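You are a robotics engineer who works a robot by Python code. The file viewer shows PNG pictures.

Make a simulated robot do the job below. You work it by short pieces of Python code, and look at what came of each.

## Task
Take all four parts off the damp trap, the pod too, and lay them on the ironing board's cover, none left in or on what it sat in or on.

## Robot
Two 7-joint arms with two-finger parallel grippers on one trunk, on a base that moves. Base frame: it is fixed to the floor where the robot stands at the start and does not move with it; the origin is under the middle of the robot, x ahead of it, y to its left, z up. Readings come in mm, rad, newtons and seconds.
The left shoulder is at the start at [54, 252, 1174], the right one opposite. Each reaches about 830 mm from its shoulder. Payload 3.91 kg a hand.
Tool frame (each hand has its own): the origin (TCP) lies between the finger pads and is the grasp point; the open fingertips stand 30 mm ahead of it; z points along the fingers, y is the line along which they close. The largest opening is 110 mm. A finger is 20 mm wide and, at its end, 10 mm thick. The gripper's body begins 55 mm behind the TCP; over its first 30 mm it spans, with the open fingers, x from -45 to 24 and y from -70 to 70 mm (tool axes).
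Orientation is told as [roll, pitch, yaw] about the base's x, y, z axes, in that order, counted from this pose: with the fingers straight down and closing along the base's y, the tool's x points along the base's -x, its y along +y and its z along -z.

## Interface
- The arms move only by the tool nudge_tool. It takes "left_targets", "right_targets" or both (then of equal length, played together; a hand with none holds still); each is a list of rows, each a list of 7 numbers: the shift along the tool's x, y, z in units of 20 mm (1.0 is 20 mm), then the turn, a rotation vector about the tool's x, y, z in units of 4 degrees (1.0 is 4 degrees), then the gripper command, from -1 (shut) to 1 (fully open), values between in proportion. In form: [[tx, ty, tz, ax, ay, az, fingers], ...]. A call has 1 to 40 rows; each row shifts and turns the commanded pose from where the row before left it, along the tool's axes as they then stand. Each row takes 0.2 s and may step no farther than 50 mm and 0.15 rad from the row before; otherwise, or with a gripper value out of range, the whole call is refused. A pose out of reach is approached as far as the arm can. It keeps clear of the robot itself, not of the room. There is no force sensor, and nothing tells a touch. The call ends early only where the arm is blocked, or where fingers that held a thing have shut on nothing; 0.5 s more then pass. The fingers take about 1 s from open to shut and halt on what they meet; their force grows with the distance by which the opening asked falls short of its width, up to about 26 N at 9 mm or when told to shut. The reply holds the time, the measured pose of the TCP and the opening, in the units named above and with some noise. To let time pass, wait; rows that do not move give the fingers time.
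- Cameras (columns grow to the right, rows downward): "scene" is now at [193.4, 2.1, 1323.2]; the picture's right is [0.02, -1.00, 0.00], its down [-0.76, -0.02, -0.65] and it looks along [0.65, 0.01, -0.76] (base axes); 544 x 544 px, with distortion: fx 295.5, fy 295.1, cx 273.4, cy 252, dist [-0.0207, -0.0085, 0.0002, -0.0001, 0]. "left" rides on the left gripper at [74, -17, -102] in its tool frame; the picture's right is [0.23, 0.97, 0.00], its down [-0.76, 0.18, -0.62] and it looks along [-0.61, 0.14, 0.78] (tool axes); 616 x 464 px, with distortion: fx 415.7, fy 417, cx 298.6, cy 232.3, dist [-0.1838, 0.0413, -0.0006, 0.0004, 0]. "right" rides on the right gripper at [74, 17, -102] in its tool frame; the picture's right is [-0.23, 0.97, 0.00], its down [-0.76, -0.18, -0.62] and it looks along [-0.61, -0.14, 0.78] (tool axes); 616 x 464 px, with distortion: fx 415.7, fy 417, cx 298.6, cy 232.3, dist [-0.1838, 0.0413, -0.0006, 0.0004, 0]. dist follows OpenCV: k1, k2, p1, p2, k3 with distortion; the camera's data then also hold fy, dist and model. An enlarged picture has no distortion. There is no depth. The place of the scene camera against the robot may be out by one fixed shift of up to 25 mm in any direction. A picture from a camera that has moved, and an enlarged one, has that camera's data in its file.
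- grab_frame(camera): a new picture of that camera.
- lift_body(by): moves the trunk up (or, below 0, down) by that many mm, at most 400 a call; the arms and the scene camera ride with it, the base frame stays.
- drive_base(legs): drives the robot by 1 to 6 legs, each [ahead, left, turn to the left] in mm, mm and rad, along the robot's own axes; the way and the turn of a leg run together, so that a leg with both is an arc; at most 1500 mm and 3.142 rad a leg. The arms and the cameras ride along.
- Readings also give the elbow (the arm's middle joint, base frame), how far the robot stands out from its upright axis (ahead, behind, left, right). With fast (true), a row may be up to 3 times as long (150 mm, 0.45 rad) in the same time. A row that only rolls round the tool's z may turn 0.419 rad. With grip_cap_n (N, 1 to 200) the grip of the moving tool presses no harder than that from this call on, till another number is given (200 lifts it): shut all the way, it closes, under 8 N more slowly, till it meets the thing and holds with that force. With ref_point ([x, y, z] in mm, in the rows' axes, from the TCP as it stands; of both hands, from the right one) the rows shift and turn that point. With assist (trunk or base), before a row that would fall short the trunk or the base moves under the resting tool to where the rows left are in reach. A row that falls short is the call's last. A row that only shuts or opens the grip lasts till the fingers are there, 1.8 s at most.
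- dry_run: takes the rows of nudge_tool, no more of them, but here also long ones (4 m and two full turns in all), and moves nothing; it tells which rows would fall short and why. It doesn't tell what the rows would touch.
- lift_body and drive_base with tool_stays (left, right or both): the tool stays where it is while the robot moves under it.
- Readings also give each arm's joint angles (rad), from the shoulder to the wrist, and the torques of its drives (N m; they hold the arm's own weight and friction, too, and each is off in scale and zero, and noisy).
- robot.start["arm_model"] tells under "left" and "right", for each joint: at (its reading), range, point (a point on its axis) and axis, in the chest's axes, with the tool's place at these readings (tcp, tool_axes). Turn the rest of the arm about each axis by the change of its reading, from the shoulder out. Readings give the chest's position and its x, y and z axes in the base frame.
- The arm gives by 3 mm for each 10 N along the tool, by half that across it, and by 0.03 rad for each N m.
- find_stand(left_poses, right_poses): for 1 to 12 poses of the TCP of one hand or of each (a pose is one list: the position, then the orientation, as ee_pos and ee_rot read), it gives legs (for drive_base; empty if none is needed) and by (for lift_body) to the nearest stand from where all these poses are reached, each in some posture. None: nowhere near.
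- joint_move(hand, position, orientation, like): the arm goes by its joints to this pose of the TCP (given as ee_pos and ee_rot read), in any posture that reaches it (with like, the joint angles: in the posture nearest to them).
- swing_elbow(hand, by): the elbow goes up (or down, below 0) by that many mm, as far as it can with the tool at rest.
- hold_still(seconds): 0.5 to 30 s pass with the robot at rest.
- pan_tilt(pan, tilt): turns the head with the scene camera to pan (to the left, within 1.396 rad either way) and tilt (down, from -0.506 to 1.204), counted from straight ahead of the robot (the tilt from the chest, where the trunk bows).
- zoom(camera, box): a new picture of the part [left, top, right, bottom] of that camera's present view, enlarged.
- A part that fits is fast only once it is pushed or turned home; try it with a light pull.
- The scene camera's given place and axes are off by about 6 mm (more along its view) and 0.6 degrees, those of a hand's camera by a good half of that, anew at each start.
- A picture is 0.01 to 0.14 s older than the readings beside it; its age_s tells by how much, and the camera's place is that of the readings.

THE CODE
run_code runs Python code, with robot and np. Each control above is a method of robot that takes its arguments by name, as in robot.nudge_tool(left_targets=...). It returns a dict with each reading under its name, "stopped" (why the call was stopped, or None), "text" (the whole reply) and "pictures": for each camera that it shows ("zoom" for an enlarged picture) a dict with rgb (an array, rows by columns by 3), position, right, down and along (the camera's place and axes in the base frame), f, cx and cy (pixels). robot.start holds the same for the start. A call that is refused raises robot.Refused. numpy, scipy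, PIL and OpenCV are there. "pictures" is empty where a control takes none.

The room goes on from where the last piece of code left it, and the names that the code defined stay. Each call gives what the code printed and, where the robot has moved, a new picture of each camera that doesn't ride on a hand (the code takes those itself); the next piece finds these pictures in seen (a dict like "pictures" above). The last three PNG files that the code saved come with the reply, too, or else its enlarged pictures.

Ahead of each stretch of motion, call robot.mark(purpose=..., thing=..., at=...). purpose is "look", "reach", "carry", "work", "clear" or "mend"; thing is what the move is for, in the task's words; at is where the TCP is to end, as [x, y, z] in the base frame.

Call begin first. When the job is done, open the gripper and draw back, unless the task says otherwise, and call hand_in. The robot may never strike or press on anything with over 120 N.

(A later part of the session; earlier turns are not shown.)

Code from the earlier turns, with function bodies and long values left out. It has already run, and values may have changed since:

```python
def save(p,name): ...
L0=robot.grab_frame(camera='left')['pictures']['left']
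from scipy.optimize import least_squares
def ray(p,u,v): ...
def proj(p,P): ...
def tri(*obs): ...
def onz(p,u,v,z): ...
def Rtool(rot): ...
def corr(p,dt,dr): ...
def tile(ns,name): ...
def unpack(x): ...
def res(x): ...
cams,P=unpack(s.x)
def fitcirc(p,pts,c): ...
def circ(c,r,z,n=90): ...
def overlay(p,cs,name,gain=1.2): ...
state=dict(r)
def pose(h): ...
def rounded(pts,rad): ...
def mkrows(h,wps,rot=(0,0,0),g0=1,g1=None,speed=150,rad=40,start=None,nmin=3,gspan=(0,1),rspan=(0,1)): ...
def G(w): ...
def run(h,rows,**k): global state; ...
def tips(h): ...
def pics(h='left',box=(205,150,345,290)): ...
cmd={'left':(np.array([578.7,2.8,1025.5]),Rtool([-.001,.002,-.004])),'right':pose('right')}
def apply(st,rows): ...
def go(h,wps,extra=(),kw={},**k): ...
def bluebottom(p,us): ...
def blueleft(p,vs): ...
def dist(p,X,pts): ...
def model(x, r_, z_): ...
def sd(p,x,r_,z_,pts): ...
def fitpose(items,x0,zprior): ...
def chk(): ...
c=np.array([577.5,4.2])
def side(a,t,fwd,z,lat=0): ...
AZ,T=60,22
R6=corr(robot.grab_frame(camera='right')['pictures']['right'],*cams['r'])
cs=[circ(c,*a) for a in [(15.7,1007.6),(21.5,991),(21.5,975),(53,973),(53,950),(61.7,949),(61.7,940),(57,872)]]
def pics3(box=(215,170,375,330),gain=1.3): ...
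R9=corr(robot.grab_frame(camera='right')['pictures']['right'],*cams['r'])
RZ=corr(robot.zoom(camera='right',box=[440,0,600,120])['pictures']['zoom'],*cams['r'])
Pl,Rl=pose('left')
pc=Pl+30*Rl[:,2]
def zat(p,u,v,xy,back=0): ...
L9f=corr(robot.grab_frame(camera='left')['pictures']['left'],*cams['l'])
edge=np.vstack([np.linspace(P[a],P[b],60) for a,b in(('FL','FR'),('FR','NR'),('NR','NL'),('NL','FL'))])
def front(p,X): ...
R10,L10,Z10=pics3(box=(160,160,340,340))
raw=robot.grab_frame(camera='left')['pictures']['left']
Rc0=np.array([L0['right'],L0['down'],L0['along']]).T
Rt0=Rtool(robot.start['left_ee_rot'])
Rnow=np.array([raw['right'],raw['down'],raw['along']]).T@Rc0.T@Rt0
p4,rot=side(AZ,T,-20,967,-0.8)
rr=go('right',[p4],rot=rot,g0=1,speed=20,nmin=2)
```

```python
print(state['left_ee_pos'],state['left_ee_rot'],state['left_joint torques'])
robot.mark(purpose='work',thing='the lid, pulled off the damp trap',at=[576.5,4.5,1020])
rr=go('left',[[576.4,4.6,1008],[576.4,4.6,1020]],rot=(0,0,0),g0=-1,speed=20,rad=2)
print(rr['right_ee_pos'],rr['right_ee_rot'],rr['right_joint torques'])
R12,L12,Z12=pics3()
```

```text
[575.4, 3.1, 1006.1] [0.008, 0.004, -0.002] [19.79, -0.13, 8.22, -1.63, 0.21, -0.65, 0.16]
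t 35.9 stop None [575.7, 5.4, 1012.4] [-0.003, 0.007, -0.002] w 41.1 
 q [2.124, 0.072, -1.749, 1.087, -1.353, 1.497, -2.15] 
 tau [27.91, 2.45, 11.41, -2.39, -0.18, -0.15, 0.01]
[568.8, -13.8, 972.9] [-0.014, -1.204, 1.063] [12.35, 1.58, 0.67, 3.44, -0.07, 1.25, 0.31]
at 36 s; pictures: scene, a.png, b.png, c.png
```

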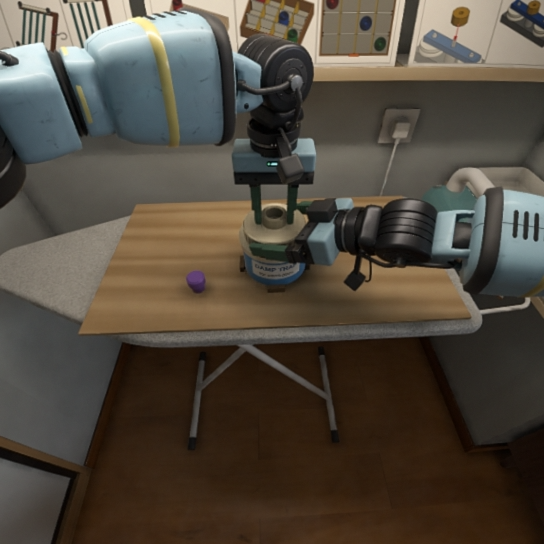

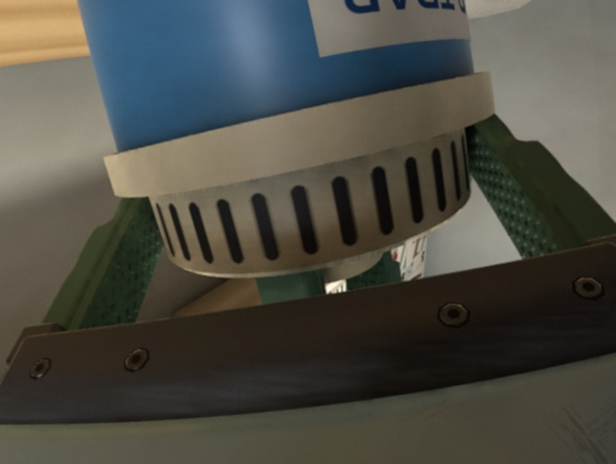

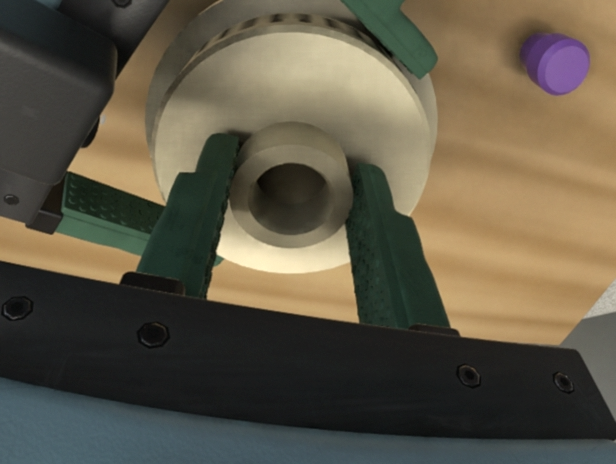

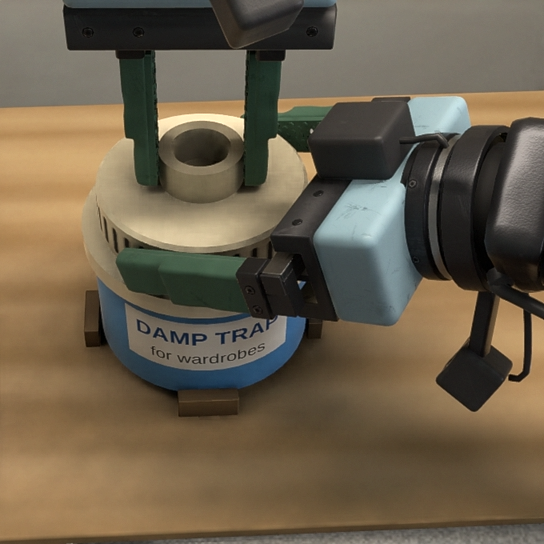

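```python
robot.mark(purpose='mend',thing='the damp trap, set down again',at=[576.4,4.6,1006])
rr=go('left',[[576.4,4.6,1006]],rot=(0,0,0),g0=-1,speed=35)
p5,rot=side(AZ,30,-49.5,928,-0.8)
robot.mark(purpose='reach',thing="the damp trap's tub, to hold it down",at=list(p5))
wps=[side(AZ,30,-74,974,-0.8)[0],side(AZ,30,-74,930,-0.8)[0],p5]
d=robot.dry_run(right_targets=mkrows('right',wps,rot=rot,start=cmd['right'],speed=80,rad=18))['text'];print(d)
if 'every row' in d:
    rr=go('right',wps,rot=rot,g0=1,speed=80,rad=18,rspan=(.15,.7))
    print(rr['left_ee_pos'],rr['left_ee_rot'],rr['left_joint torques'])
    rr=run('right',[[0,0,0,0,0,0,-1]])
    print(rr['left_ee_pos'],rr['left_ee_rot'],rr['left_joint torques'])
R13,L13,Z13=pics3()
```

```text
t 37.4 stop None [574.9, 3.7, 1005.4] [0.003, 0.001, -0.002] w 41.1 
 q [2.114, 0.068, -1.756, 1.086, -1.363, 1.489, -2.149] 
 tau [17.36, 2.77, 6.08, -1.85, -0.25, 0.14, 0.03]
every row is in reach
t 40.2 stop None [551.7, -39.5, 927.3] [-0.006, -1.046, 1.047] w 110.0 
 q [1.827, 0.67, -1.845, 1.789, -2.258, 0.229, -2.602] 
 tau [18.22, -1.14, 7.03, 5.25, -0.4, -0.95, 0.3]
[574.9, 3.9, 1005.2] [0.006, 0.002, 0.001] [18.98, 1.7, 6.15, -0.41, -0.22, -0.29, 0.03]
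t 41.3 stop None [550.4, -42.4, 927.7] [-0.002, -1.046, 1.043] w 102.7 
 q [1.827, 0.675, -1.847, 1.791, -2.255, 0.227, -2.606] 
 tau [19.87, -2.35, 7.31, 5.75, -0.11, -1.6, 0.28]
[576.0, 5.8, 1005.3] [0.006, 0.002, 0.003] [17.9, 0.07, 6.05, -0.5, 0.09, -0.41, 0.03]
at 41 s; pictures: scene, a.png, b.png, c.png
```

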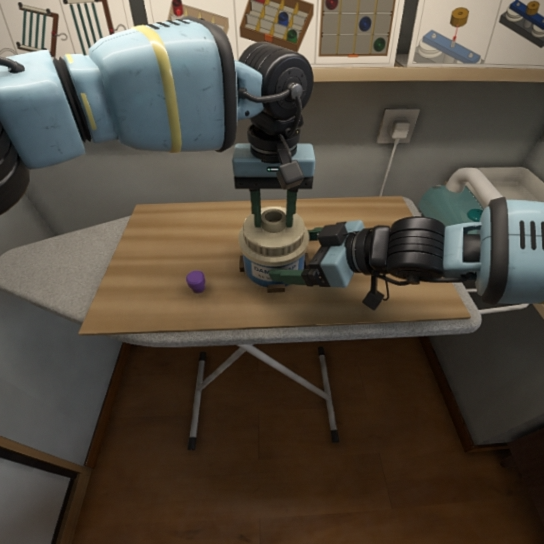

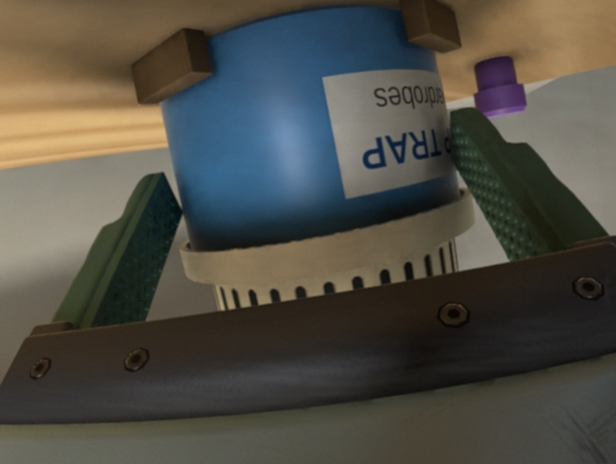

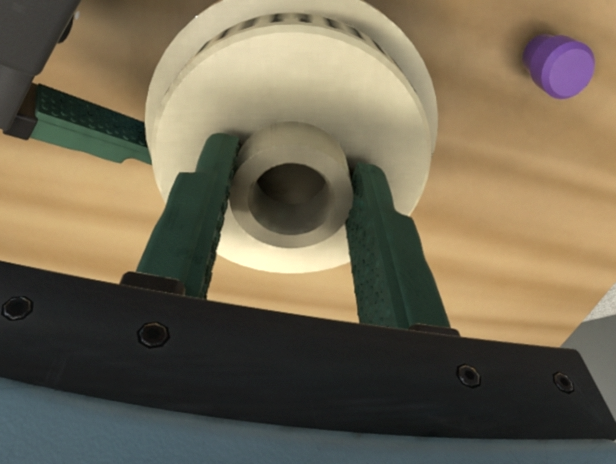

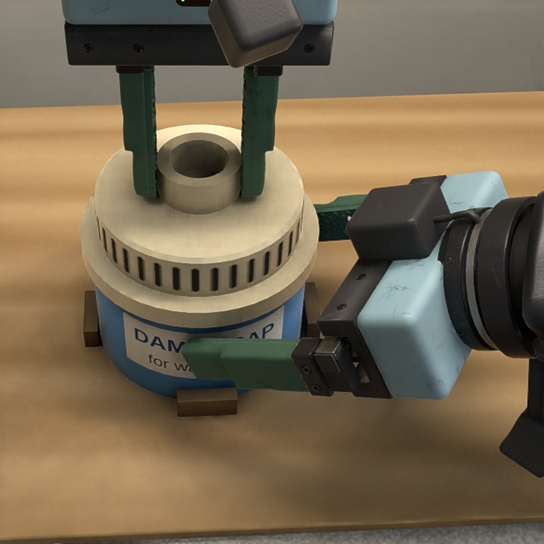

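```python
robot.mark(purpose='work',thing='the lid, pulled off the damp trap',at=[576.8,5.2,1020])
rr=go('left',[[576.8,5.2,1020]],rot=(0,0,0),g0=-1,speed=22)
print(rr['right_ee_pos'],rr['right_ee_rot'],rr['right_grip_width'],rr['right_joint torques'])
R14,L14,Z14=pics3()
```

```text
t 43.3 stop None [575.1, 5.4, 1019.4] [0.003, 0.002, -0.001] w 41.1 
 q [2.131, 0.075, -1.744, 1.093, -1.354, 1.508, -2.147] 
 tau [20.08, 1.94, 7.38, -1.72, -0.07, -0.2, 0.05]
[552.5, -41.9, 926.9] [0.0, -1.048, 1.043] 101.7 [18.32, -3.3, 6.59, 5.66, -0.1, -1.51, 0.29]
at 43 s; pictures: scene, a.png, b.png, c.png
```

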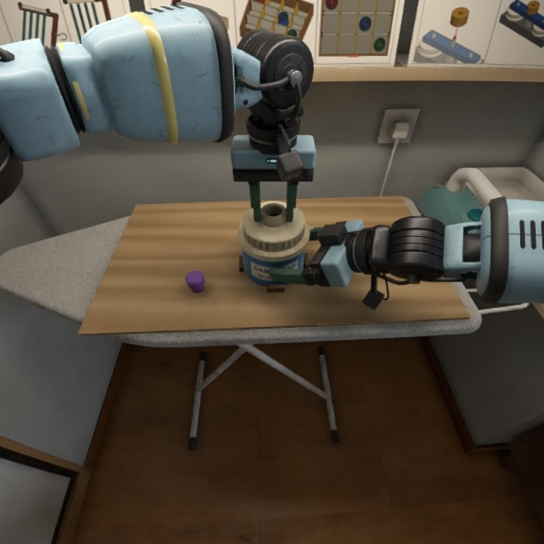

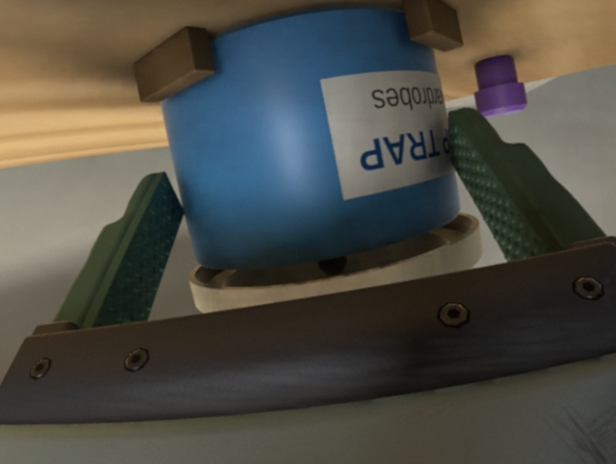

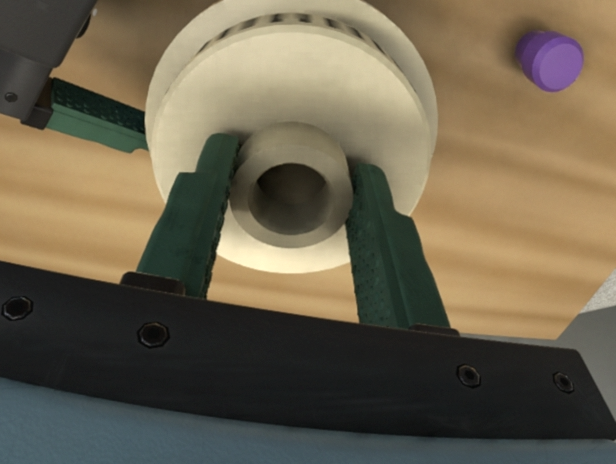

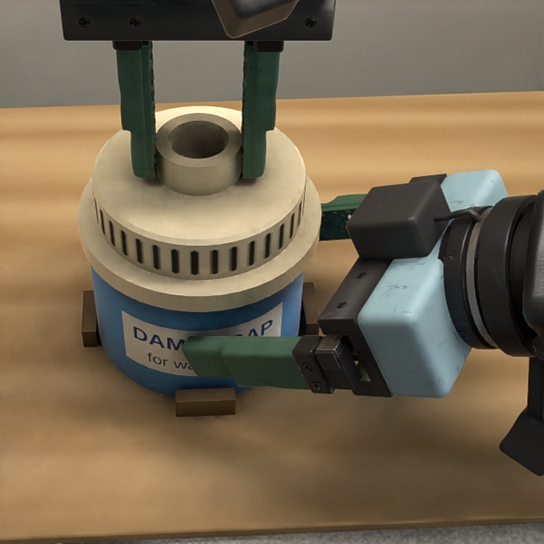

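```python
robot.mark(purpose='carry',thing="the damp trap's lid",at=[683,243,941.5])
wps=[[576.8,5.2,1095],[683,243,1075],[683,243,958]]
d=robot.dry_run(left_targets=mkrows('left',wps+[[683,243,940]],start=cmd['left'],speed=170,rad=30))['text'];print(d)
if 'every row' in d:
    rr=go('left',wps,g0=-1,speed=160,rad=[35,60])
    print(rr['right_ee_pos'],rr['right_ee_rot'],rr['right_grip_width'],rr['right_joint torques'])
R15,L15,Z15=pics3(box=(225,195,335,305))
```

```text
every row is in reach
t 47.7 stop None [684.4, 244.2, 955.8] [0.003, 0.002, -0.001] w 41.1 
 q [1.969, 0.262, -1.728, 0.583, -1.442, 1.485, -2.829] 
 tau [22.41, 1.31, 3.72, -0.49, -0.26, -0.24, 0.19]
[552.4, -41.9, 926.8] [0.0, -1.048, 1.043] 101.6 [18.46, -3.33, 7.24, 5.83, -0.19, -1.48, 0.4]
at 48 s; pictures: scene, a.png, b.png, c.png
```

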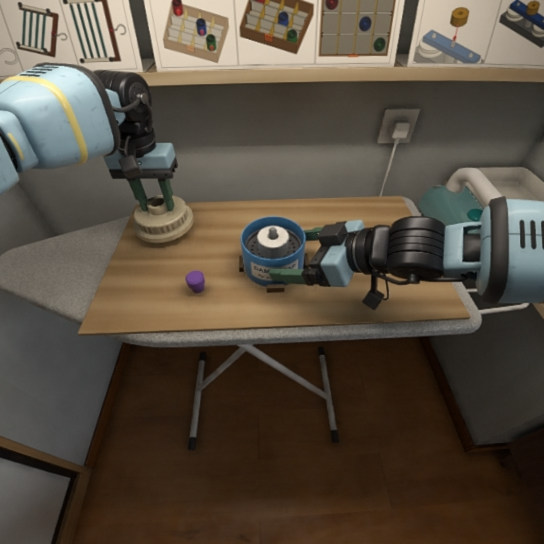

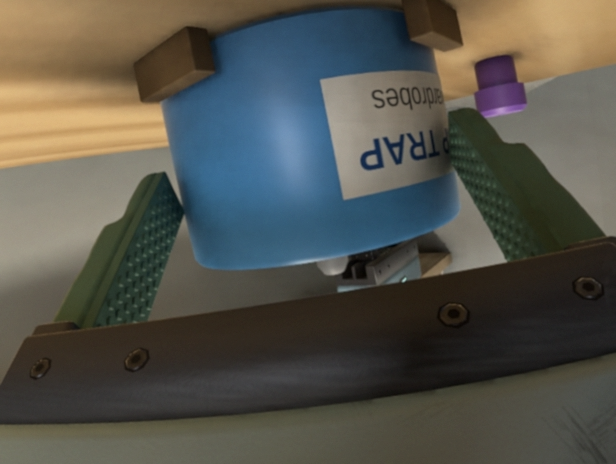

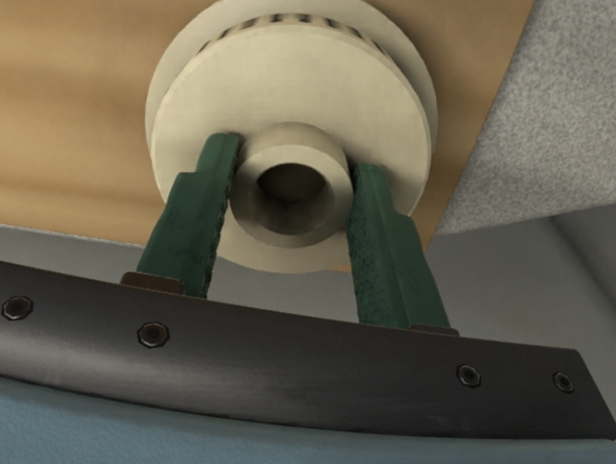

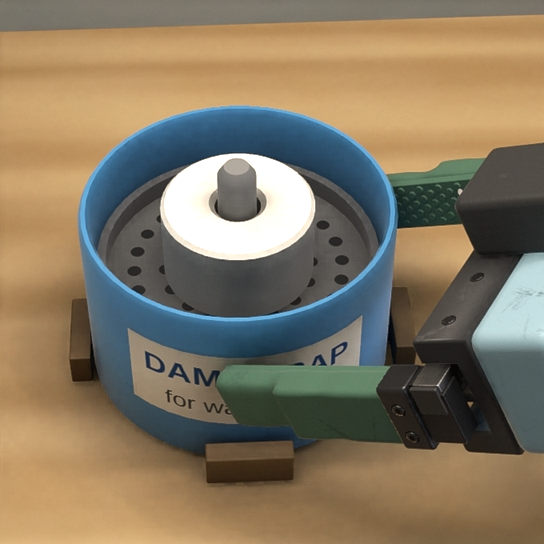

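```python
def fit3(p,pts,xy0,zfix=None):
    s=least_squares(lambda x:[np.linalg.norm(onz(p,u,v,zfix)[:2]-x[:2])-x[2] for u,v in pts],[*xy0,30]);return s.x,s.fun
tubtop=[(79,210),(397,205),(238,322),(238,106)]
for z in(940,943,946):print(z,fit3(Z15,tubtop,c,z))
print('tub top z from right cam',zat(R15,200,268,(578.5,5.5)),zat(R15,458,218,(578.5,5.5)),zat(R15,330,260,(578.5,5.5),57),'post',zat(R15,336,276,(578.5,5.5)))
c2=np.array([578.5,4.8])
for n,pts in dict(tub=tubtop,tabtop=[(160,208),(315,206),(238,259),(238,153)],tabbot=[(163,267),(313,267),(185,303),(291,303)],traytop=[(98,252),(378,250),(165,172),(305,168)],trayfloor=[(110,262),(367,260),(160,197),(316,195)],posttop=[(236,158),(236,174),(224,166),(249,166)]).items():
    s=least_squares(lambda x:[np.linalg.norm(onz(Z15,u,v,x[0])[:2]-c2)-x[1] for u,v in pts],[960 if n=='posttop' else 930,20]);print(n,s.x,s.fun)
print(np.linalg.norm(onz(Z15,217,190,950)-onz(Z15,257,190,950)))
Z16=corr(robot.zoom(camera='scene',box=[115,165,215,265])['pictures']['zoom'],*cams['s'])
Pl,Rl=pose('left')
overlay(Z16,[circ(Pl[:2],61.7,Pl[2]-69.5),circ(Pl[:2],61.7,872.3),edge],'a.png')
```

```text
940 (array([585.2,   6.1,  57.6]), array([ 0.3,  0.3, -0.3, -0.3]))
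943 (array([582. ,   6. ,  57.2]), array([ 0.3,  0.3, -0.3, -0.3]))
946 (array([578.8,   6. ,  56.7]), array([ 0.3,  0.3, -0.3, -0.3]))
tub top z from right cam 946.9729719032325 946.7828679811561 943.3172068998771 post 963.6939341031203
tub [946.3  56.6] [ 1.5 -0.9 -0.3 -0.3]
tabtop [947.2  27.8] [ 1.4 -1.5  0.   0. ]
tabbot [917.3  28. ] [ 1.3 -1.5  1.  -0.8]
traytop [924.6  51.6] [ 1.4 -1.4  0.5 -0.5]
trayfloor [916.9  48. ] [ 1.2 -1.2  0.6 -0.6]
posttop [965.4   4.5] [ 0.1  0.2  1.5 -1.8]
14.346032146205701
at 48 s; pictures: a.png
```

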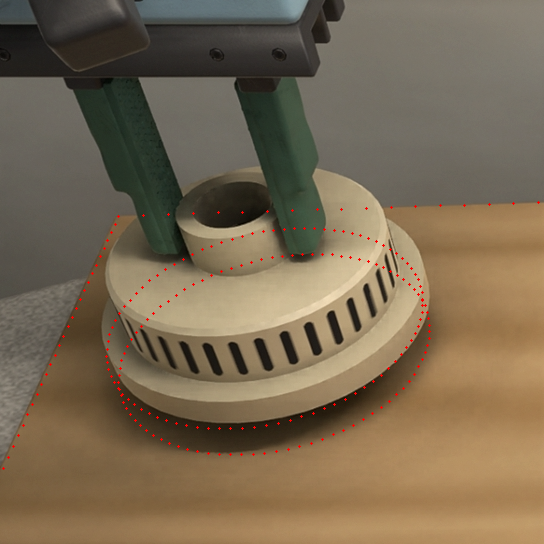

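```python
rr=go('left',[[683,243,942.3]],g0=-1,speed=35)
if rr['stopped'] is None and rr['left_ee_pos'][2]<944.5:
    robot.mark(purpose='clear',thing="the damp trap's lid",at=[683,243,985])
    run('left',[[0,0,0,0,0,0,G(70)]])
    robot.mark(purpose='reach',thing="the damp trap's tablet",at=[577.3,5.5,957])
    rr=go('left',[[683,243,1045],[577.3,5.5,1050],[577.3,5.5,995]],g0=G(70),speed=170,rad=[50,40])
R17,L17,Z17=pics3(box=(120,150,330,330))
c2=np.array([577.5,5.5]);cs2=[circ(c2,*a) for a in[(28,945),(57,944.5),(7,960)]]
overlay(L17,cs2+tips('left'),'b.png',1.2)
```

```text
t 48.7 stop None [682.2, 243.9, 940.9] [0.003, 0.002, -0.001] w 41.1 
 q [1.944, 0.258, -1.73, 0.571, -1.447, 1.463, -2.836] 
 tau [22.51, 1.01, 4.32, -0.79, -0.28, -0.3, 0.09]
t 49.6 stop None [683.0, 243.4, 942.3] [0.003, 0.002, -0.001] w 69.9 
 q [1.943, 0.251, -1.73, 0.559, -1.447, 1.464, -2.841] 
 tau [22.45, 1.23, 3.94, -0.63, -0.14, -0.15, 0.22]
t 53.5 stop None [577.7, 6.7, 993.4] [0.003, 0.002, -0.001] w 69.9 
 q [2.089, 0.073, -1.752, 1.089, -1.386, 1.477, -2.149] 
 tau [19.04, 1.55, 6.93, -1.6, -0.23, -0.18, 0.14]
at 53 s; pictures: scene, a.png, c.png, b.png
```

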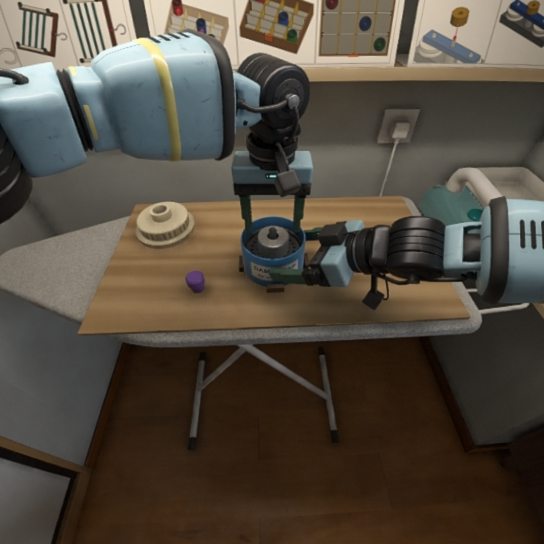

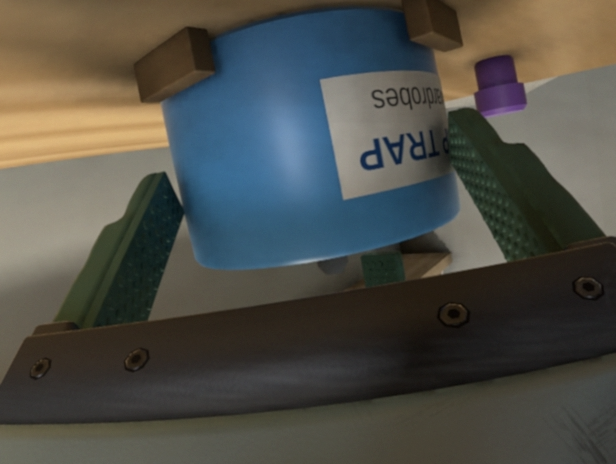

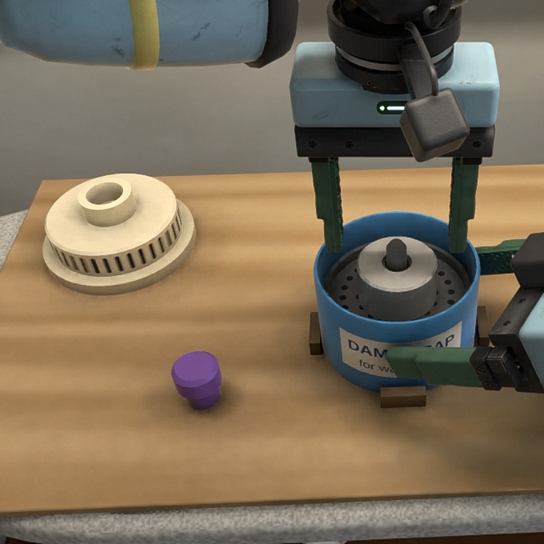

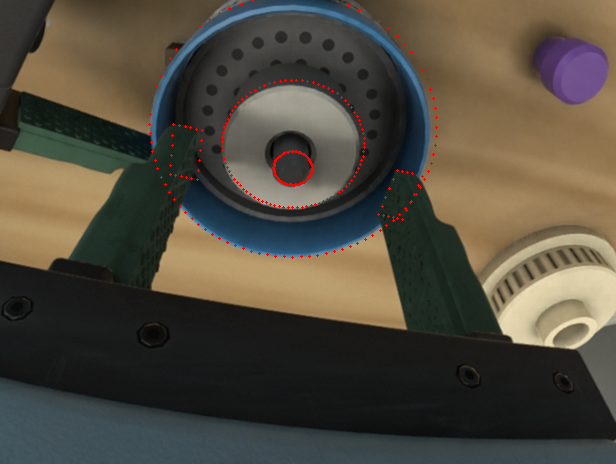

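```python
rr=go('left',[[578.3,5.3,956.5]],g0=G(70),speed=65,extra=[[0,0,0,0,0,0,-1]],kw=dict(grip_cap_n=18))
zg=rr['left_ee_pos'][2]
L18=corr(robot.grab_frame(camera='left')['pictures']['left'],*cams['l'])
if rr['stopped'] is None and 50<rr['left_grip_width']<60:
    robot.mark(purpose='carry',thing="the damp trap's tablet",at=[535,250,914])
    rr=go('left',[[578.3,5.3,970]],g0=-1,speed=30)
R19,L19,Z19=pics3(box=(225,195,335,305))
```

```text
t 56.1 stop None [576.6, 6.2, 954.1] [0.005, 0.002, -0.001] w 55.4 
 q [2.028, 0.07, -1.78, 1.086, -1.424, 1.422, -2.145] 
 tau [19.58, 0.62, 7.14, -0.7, -0.19, -0.23, 0.06]
t 57.3 stop None [577.5, 8.0, 970.3] [0.005, 0.002, -0.001] w 55.4 
 q [2.051, 0.07, -1.766, 1.082, -1.412, 1.447, -2.149] 
 tau [20.6, 1.1, 7.16, -1.01, -0.16, -0.14, 0.05]
at 57 s; pictures: scene, a.png, b.png, c.png
```

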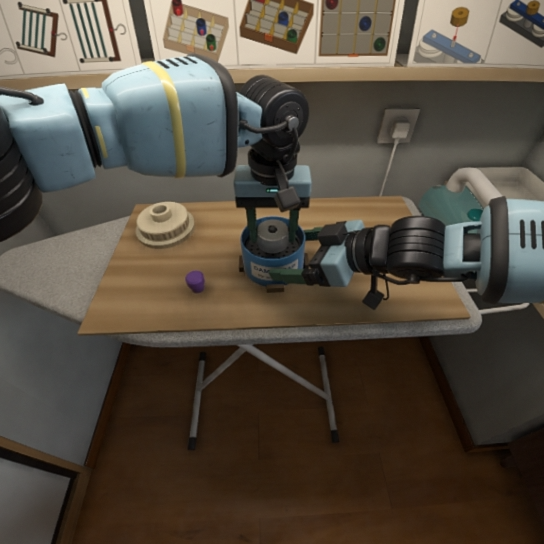

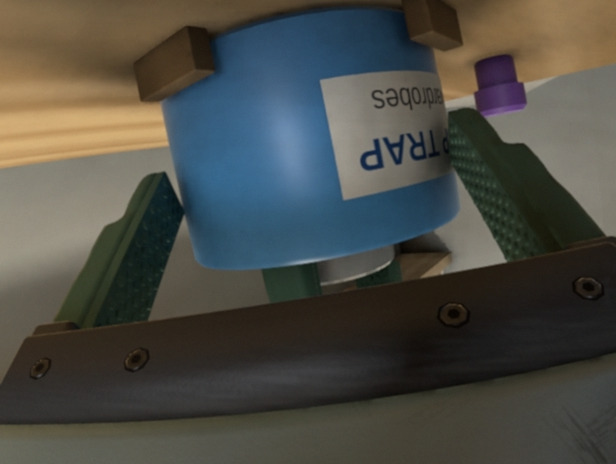

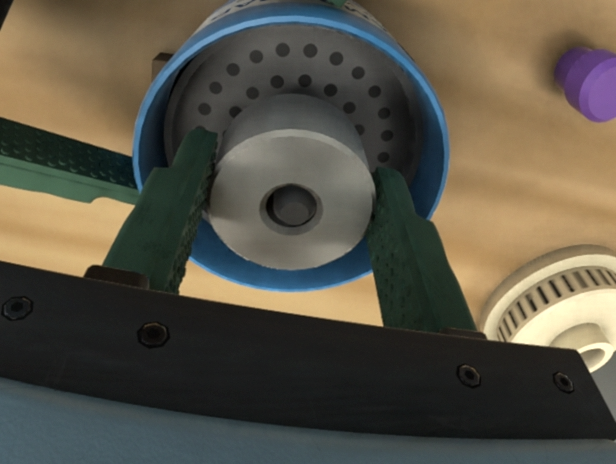

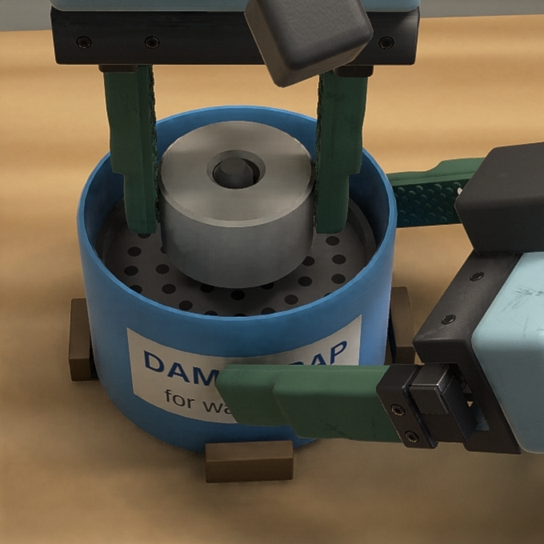

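```python
Pl,Rl=pose('left')
for n,pts in dict(top=[(300,129),(290,269),(209,195),(375,205),(235,150),(355,155)],bot=[(300,94),(255,101),(340,110),(232,123),(355,130)]).items():
    s=least_squares(lambda x:[np.linalg.norm(onz(L19,u,v,x[2])[:2]-x[:2])-28 for u,v in pts],[578,6,950]);print(n,s.x-Pl,s.fun)
    if n=='top':ct=s.x[:2]
    else:
        s=least_squares(lambda x:[np.linalg.norm(onz(L19,u,v,x[0])[:2]-ct)-28 for u,v in pts],[930]);print(n,s.x-Pl[2],s.fun)
print('scene',zat(Z19,237,227,(578.5,6.5),28),zat(Z19,237,288,(578.5,6.5),28),'fingertip',zat(Z19,147,234,(577.5,40),8.5))
robot.mark(purpose='carry',thing="the damp trap's tablet",at=[688,107,912])
wps=[[578.3,5.3,1050],[688,107,1040],[688,107,930]]
d=robot.dry_run(left_targets=mkrows('left',wps+[[688,107,910]],start=cmd['left'],speed=170,rad=30))['text'];print(d)
if 'every row' in d:
    rr=go('left',wps,g0=-1,speed=140,rad=[33,45])
R20,L20,Z20=pics3(box=(170,170,290,290))
```

```text
top [  5.4  -3.9 -16.1] [ 0.5  0.1 -0.1 -0.2 -0.3 -0.2]
bot [  6.1  -4.2 -50.2] [-0.3  0.3  0.2 -0.1 -0. ]
bot [-48.2] [-0.2  0.6 -0.2  0.2 -0.6]
scene 962.4984650746167 932.7933893649881 fingertip 941.3271853468057
left hand would fall short: row 9, 14 (row 9: joint 4 at its end (1 is at the shoulder); short by 12.0 mm and 0.0 rad; the last pose is in reach with the trunk moved by -50.0 mm; with assist the robot looks for a place from which the rows are in reach)
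at 57 s; pictures: scene, a.png, b.png, c.png
```

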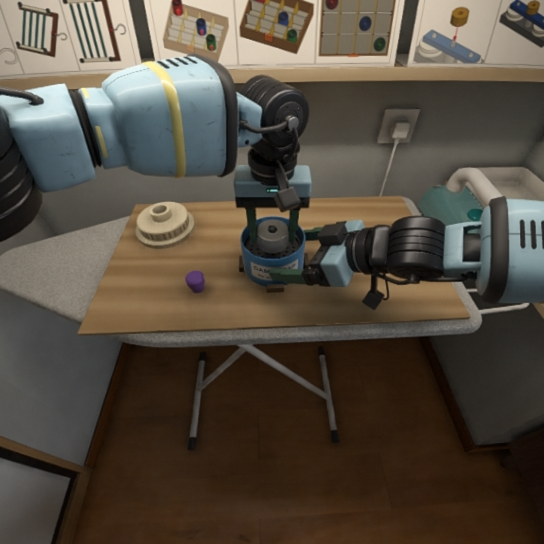

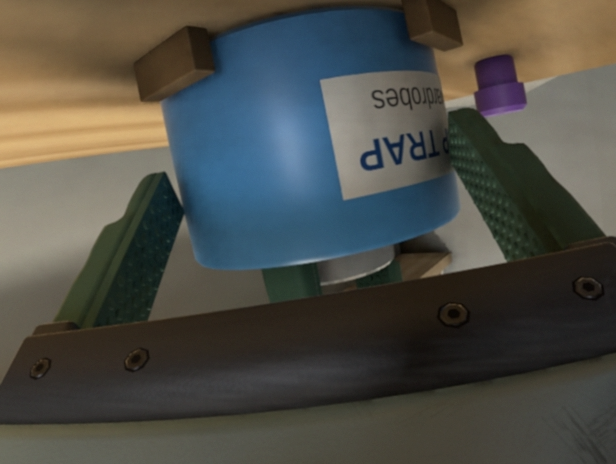

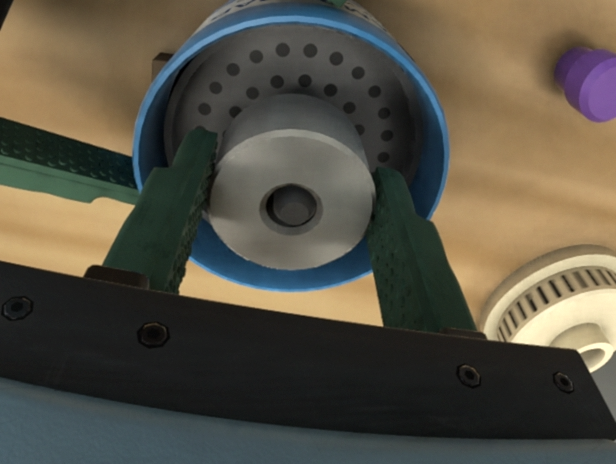

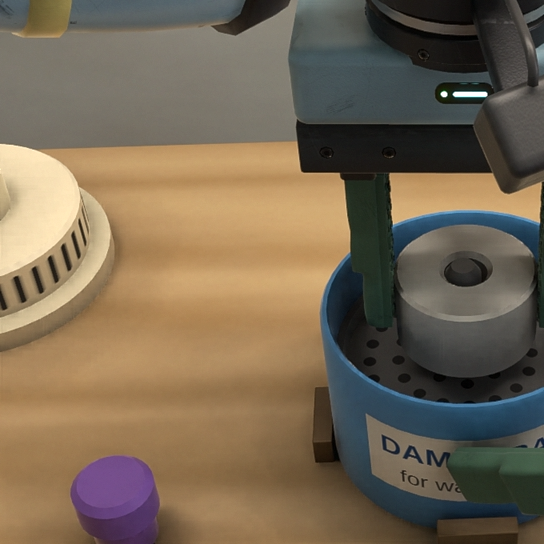

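```python
RZ2=corr(robot.zoom(camera='right',box=[250,205,410,325])['pictures']['zoom'],*cams['r'])
overlay(RZ2,[circ(Pl[:2],28,960,60)]+tips('left'),'d.png',1.8)
robot.mark(purpose='carry',thing="the damp trap's tablet",at=[617,135,912])
wps=[[578.3,5.3,1050],[617,135,1040],[617,135,930]]
d=robot.dry_run(left_targets=mkrows('left',wps+[[617,135,910]],start=cmd['left'],speed=170,rad=30))['text'];print(d)
if 'every row' in d:
    rr=go('left',wps,g0=-1,speed=140,rad=[33,45])
Z20=corr(robot.zoom(camera='scene',box=[160,180,310,330])['pictures']['zoom'],*cams['s']);overlay(Z20,[],'a.png',1.3)
Z21=corr(robot.zoom(camera='scene',box=[228,200,318,290])['pictures']['zoom'],*cams['s']);overlay(Z21,[],'b.png',1.5)
```

```text
every row is in reach
t 60.8 stop None [617.1, 137.2, 928.5] [0.005, 0.002, -0.001] w 55.4 
 q [1.99, 0.311, -1.794, 1.096, -1.457, 1.389, -2.368] 
 tau [21.21, 1.23, 6.91, -0.63, -0.28, -0.21, 0.06]
at 61 s; pictures: scene, d.png, a.png, b.png
```

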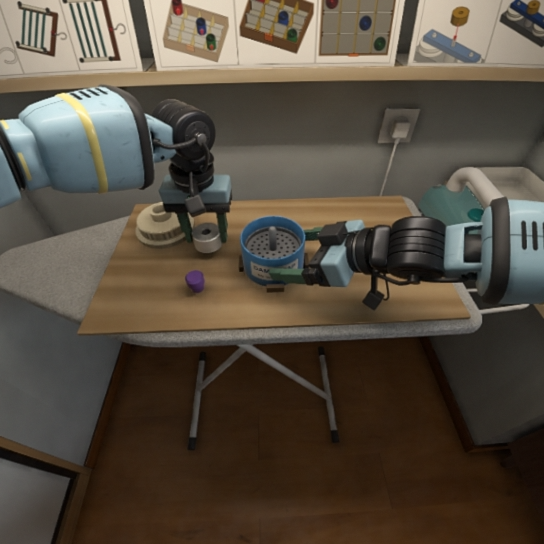

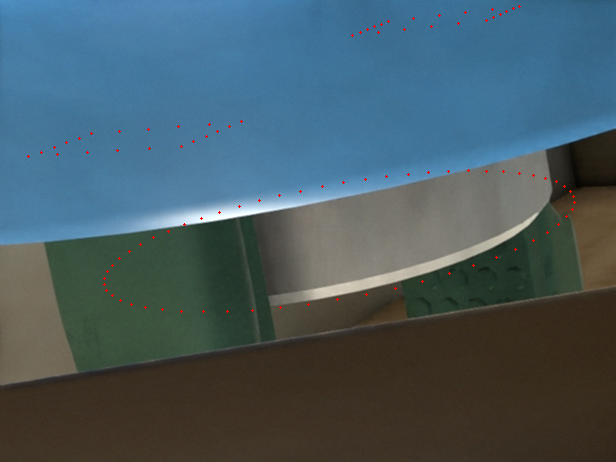

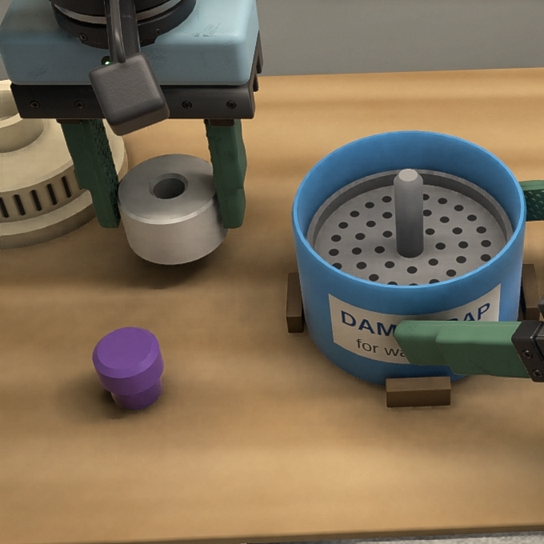

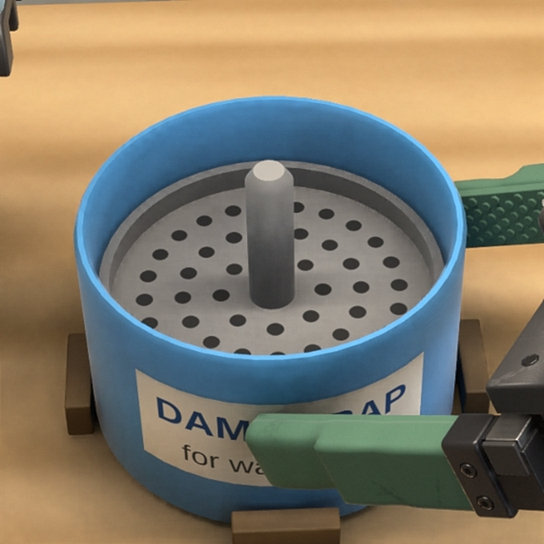

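```python
rr=go('left',[[617,135,912.8]],g0=-1,speed=35)
if rr['stopped'] is None and rr['left_ee_pos'][2]<916:
    robot.mark(purpose='clear',thing="the damp trap's tablet",at=[617,135,960])
    run('left',[[0,0,0,0,0,0,G(72)]])
    robot.mark(purpose='reach',thing="the damp trap's sieve tray",at=[578,5.3,960])
    rr=go('left',[[617,135,1030],[578,5.3,1030],[578,5.3,960]],g0=G(72),g1=G(40),gspan=(.25,.6),speed=150,rad=[45,35],extra=[[0,0,0,0,0,0,G(40)],[0,0,0,0,0,0,-1]],kw=dict(grip_cap_n=200))
    zg=rr['left_ee_pos'][2]
R22,L22,Z22=pics3(box=(160,180,320,340))
```

```text
t 62.1 stop None [618.1, 135.4, 912.2] [0.007, 0.004, -0.003] w 55.4 
 q [1.962, 0.3, -1.801, 1.077, -1.471, 1.367, -2.375] 
 tau [20.94, 1.17, 7.13, 0.7, -0.27, -0.29, 0.17]
t 62.6 stop None [615.4, 137.2, 913.6] [0.007, 0.004, -0.003] w 72.9 
 q [1.962, 0.304, -1.801, 1.08, -1.473, 1.367, -2.374] 
 tau [20.82, 1.03, 6.91, -0.21, -0.22, -0.14, 0.09]
t 66.7 stop None [577.2, 4.8, 958.4] [0.006, -0.003, 0.0] w 12.6 
 q [2.026, 0.065, -1.766, 1.079, -1.435, 1.431, -2.143] 
 tau [19.49, -0.38, 7.25, -0.9, 0.04, -0.55, 0.21]
at 67 s; pictures: scene, a.png, b.png, c.png
```

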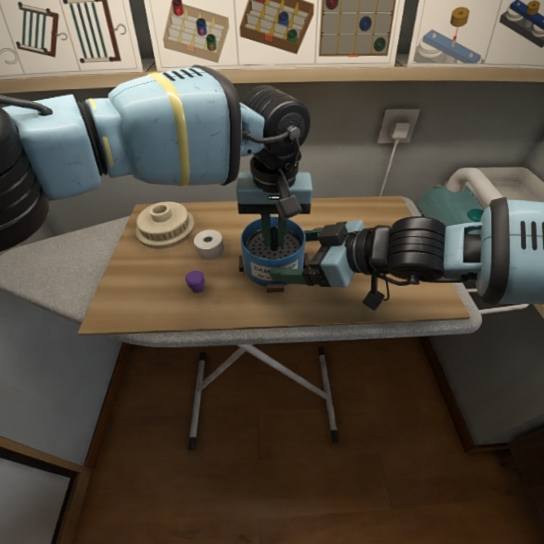

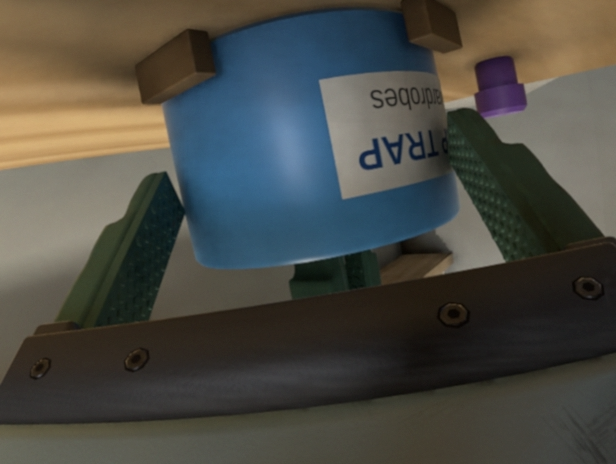

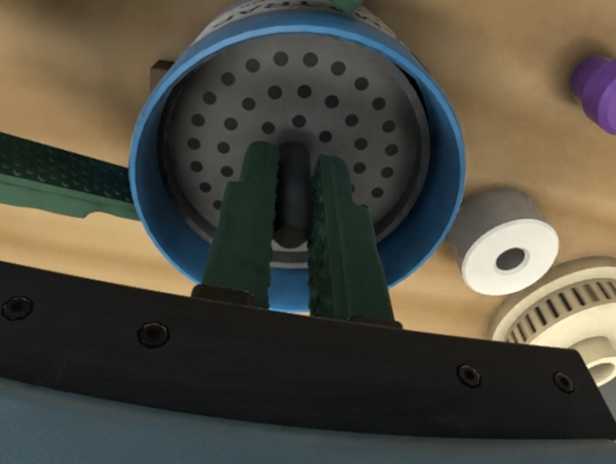

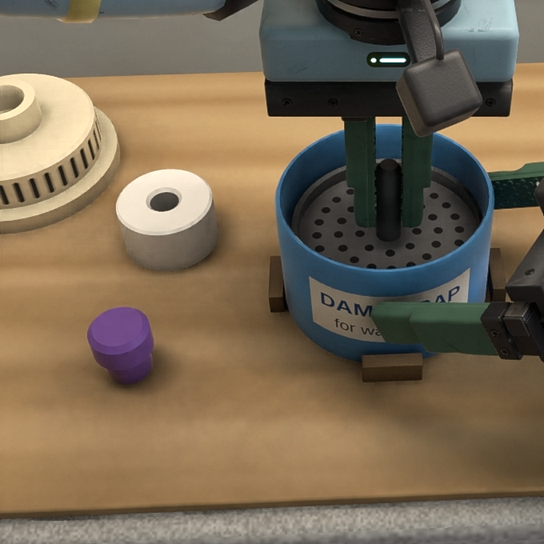

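```python
robot.mark(purpose='carry',thing="the damp trap's sieve tray",at=[535,248,922])
rr=go('left',[[578,5.3,974]],g0=-1,speed=28)
print(rr['right_ee_pos'],rr['right_grip_width'])
if rr['stopped'] is None and rr['left_ee_pos'][2]>971.5 and rr['left_joint torques'][0]<22.5 and rr['right_ee_pos'][2]<929:
    rr=go('left',[[578,5.3,1010]],g0=-1,speed=55)
    print(rr['right_ee_pos'],rr['right_grip_width'])
R23,L23,Z23=pics3(box=(215,170,345,300))
```

```text
t 67.8 stop None [577.7, 5.3, 973.6] [0.004, -0.003, -0.002] w 12.6 
 q [2.049, 0.072, -1.752, 1.086, -1.422, 1.454, -2.143] 
 tau [20.01, 1.59, 7.39, -1.05, -0.29, -0.16, -0.01]
[552.5, -41.8, 927.8] 100.6
t 69.2 stop None [576.7, 6.3, 1009.7] [0.004, -0.001, -0.002] w 12.6 
 q [2.124, 0.075, -1.747, 1.094, -1.365, 1.496, -2.147] 
 tau [19.54, 2.03, 7.35, -0.84, -0.24, -0.08, 0.16]
[552.5, -41.8, 927.8] 100.6
at 69 s; pictures: scene, a.png, b.png, c.png
```

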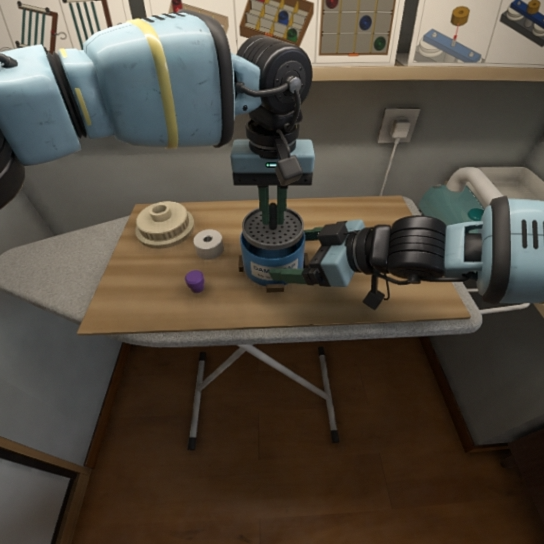

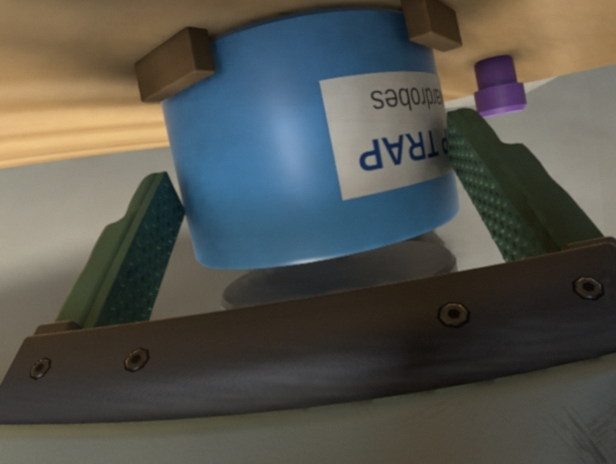

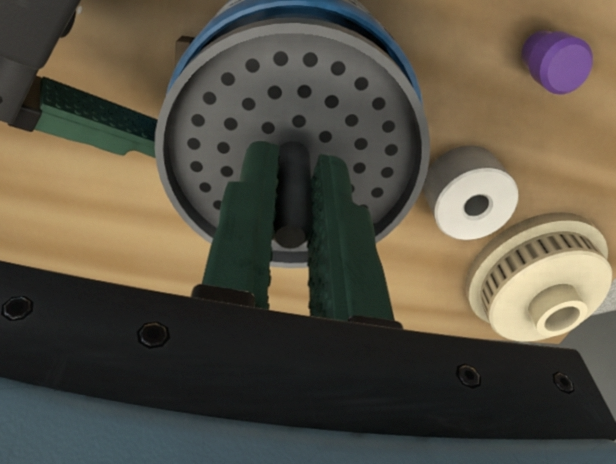

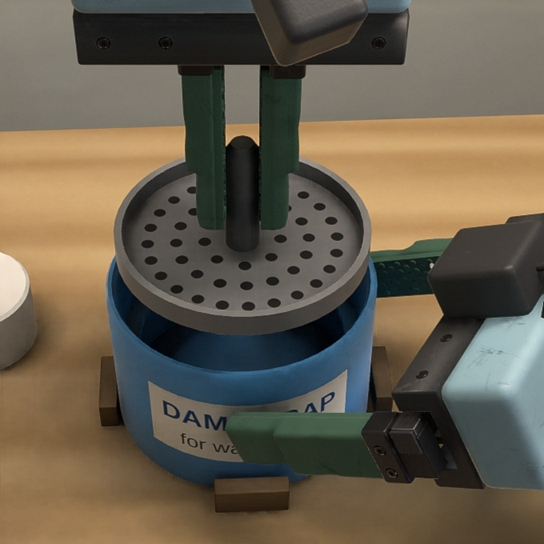

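```python
Pl,Rl=pose('left')
zs=[zat(R23,221,297,Pl[:2]),zat(R23,453,255,Pl[:2]),zat(R23,340,257,Pl[:2],-52)];print(zs,zat(Z23,243,335,(578,6.5),52))
off=Pl[2]-zs[2];print('offset',off)
off=float(np.clip(off,46,51))
zt=872.3+off
robot.mark(purpose='carry',thing="the damp trap's sieve tray",at=[535,243,zt])
wps=[[578,5.3,1030],[535,243,1020],[535,243,zt+12]]
d=robot.dry_run(left_targets=mkrows('left',wps+[[535,243,zt]],start=cmd['left'],speed=170,rad=30))['text'];print(d)
if 'every row' in d:
    rr=go('left',wps,g0=-1,speed=160,rad=[20,45])
R24,L24,Z24=pics3(box=(70,190,230,350))
```

```text
[np.float64(961.1660566761817), np.float64(961.8790334105106), np.float64(966.1377077643032)] 965.0765394871926
offset 43.56229223569687
every row is in reach
t 72.7 stop None [535.1, 244.0, 929.6] [0.003, 0.004, -0.001] w 12.6 
 q [2.056, 0.737, -1.852, 1.623, -1.518, 1.347, -2.271] 
 tau [17.31, 0.18, 8.53, -0.42, -0.42, -0.22, 0.1]
at 73 s; pictures: scene, a.png, b.png, c.png
```

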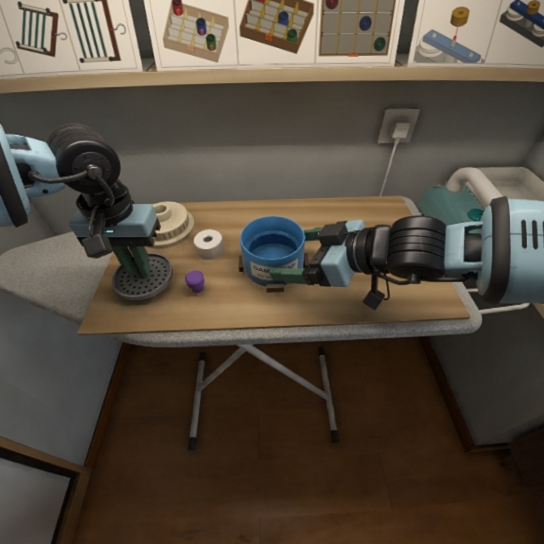

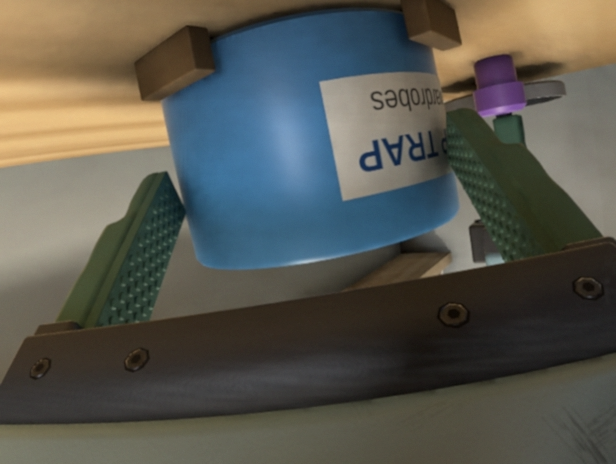

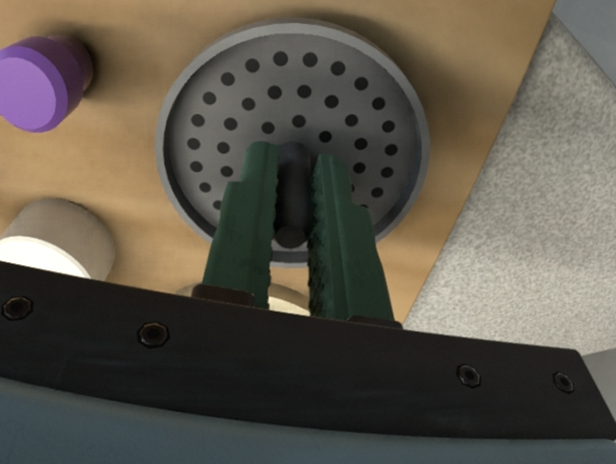

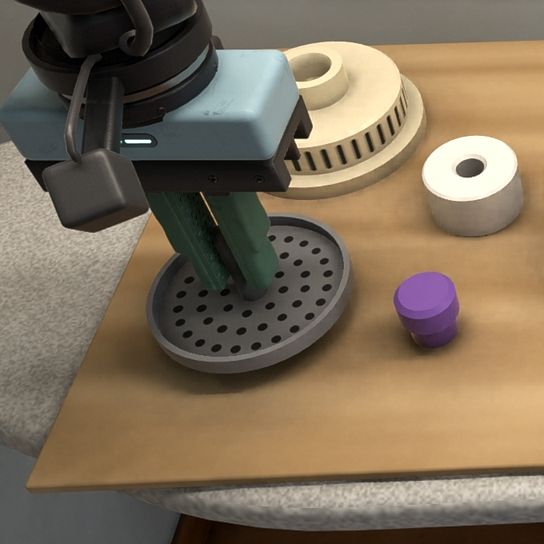

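```python
print(zat(R24,565,83,(535,244)))
rr=go('left',[[535,243,919.8]],g0=-1,speed=28)
if rr['stopped'] is None and rr['left_ee_pos'][2]<923:
    pr,rot=side(AZ,30,-170,1040)
    robot.mark(purpose='clear',thing="the sieve tray and the damp trap's tub",at=[490,250,1090])
    rr=robot.nudge_tool(left_targets=[[0,0,0,0,0,0,G(50)]],right_targets=[[0,0,0,0,0,0,1]]);print(rr['stopped'],rr['left_grip_width'],rr['right_grip_width'])
    lr=mkrows('left',[[535,243,1030],[490,250,1090]],start=cmd['left'],g0=G(50),g1=1,gspan=(.3,.9),nmin=9,speed=250,rad=40)
    rw=mkrows('right',[side(AZ,30,-105,945,-0.8)[0],pr],rot=rot,start=cmd['right'],g0=1,nmin=9,speed=250,rad=35)
    d=robot.dry_run(left_targets=lr,right_targets=rw)['text'];print(d)
    if 'short' not in d:
        rr=robot.nudge_tool(left_targets=lr,right_targets=rw);state=dict(rr);print(rr['text'])
R25,L25,Z25=pics3(box=(90,140,330,380))
```

```text
882.2632500350743
t 73.7 stop None [535.1, 243.0, 919.1] [0.005, 0.004, 0.001] w 12.6 
 q [2.035, 0.73, -1.857, 1.613, -1.532, 1.33, -2.271] 
 tau [17.64, 0.06, 8.0, -0.2, -0.23, -0.16, 0.08]
None 49.8 110.1
every row is in reach
time: 76.8
left_ee_pos: [490.3, 252.5, 1089.3]
left_ee_rot: [0.001, 0.002, 0.001]
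left_grip_width: 110.1
left_joint angles: [2.325, 0.843, -1.73, 1.785, -1.318, 1.628, -2.211]
left_joint torques: [15.37, -1.7, 7.93, -1.92, -0.15, -0.05, 0.12]
left_elbow: [284.0, 479.3, 1252.3]
right_ee_pos: [490.0, -144.4, 1040.5]
right_ee_rot: [-0.001, -1.048, 1.052]
right_grip_width: 110.1
right_joint angles: [2.67, 0.848, -2.581, 2.149, -1.778, -0.08, -2.78]
right_joint torques: [14.81, -4.81, 4.13, 1.74, -0.1, -0.92, 0.3]
right_elbow: [249.9, -491.2, 1303.0]
left joints allow a turn about the tool's z of: [0.698, -5.411]
right joints allow a turn about the tool's z of: [6.283, -1.222]
trunk travel left (down, up): [-434.0, 81.0]
robot x, y, heading: [1.1, -0.2, -0.001]
stands out: [562.0, 280.0, 552.0, 571.0]
chest position: [35.9, 0.1, 1182.2]
chest axes: [[0.9207, 0.0, -0.3902], [0.0001, 1.0, 0.0002], [0.3902, -0.0002, 0.9207]]
head pan, tilt: [-0.002, 0.801]
at 77 s; pictures: scene, a.png, b.png, c.png
```

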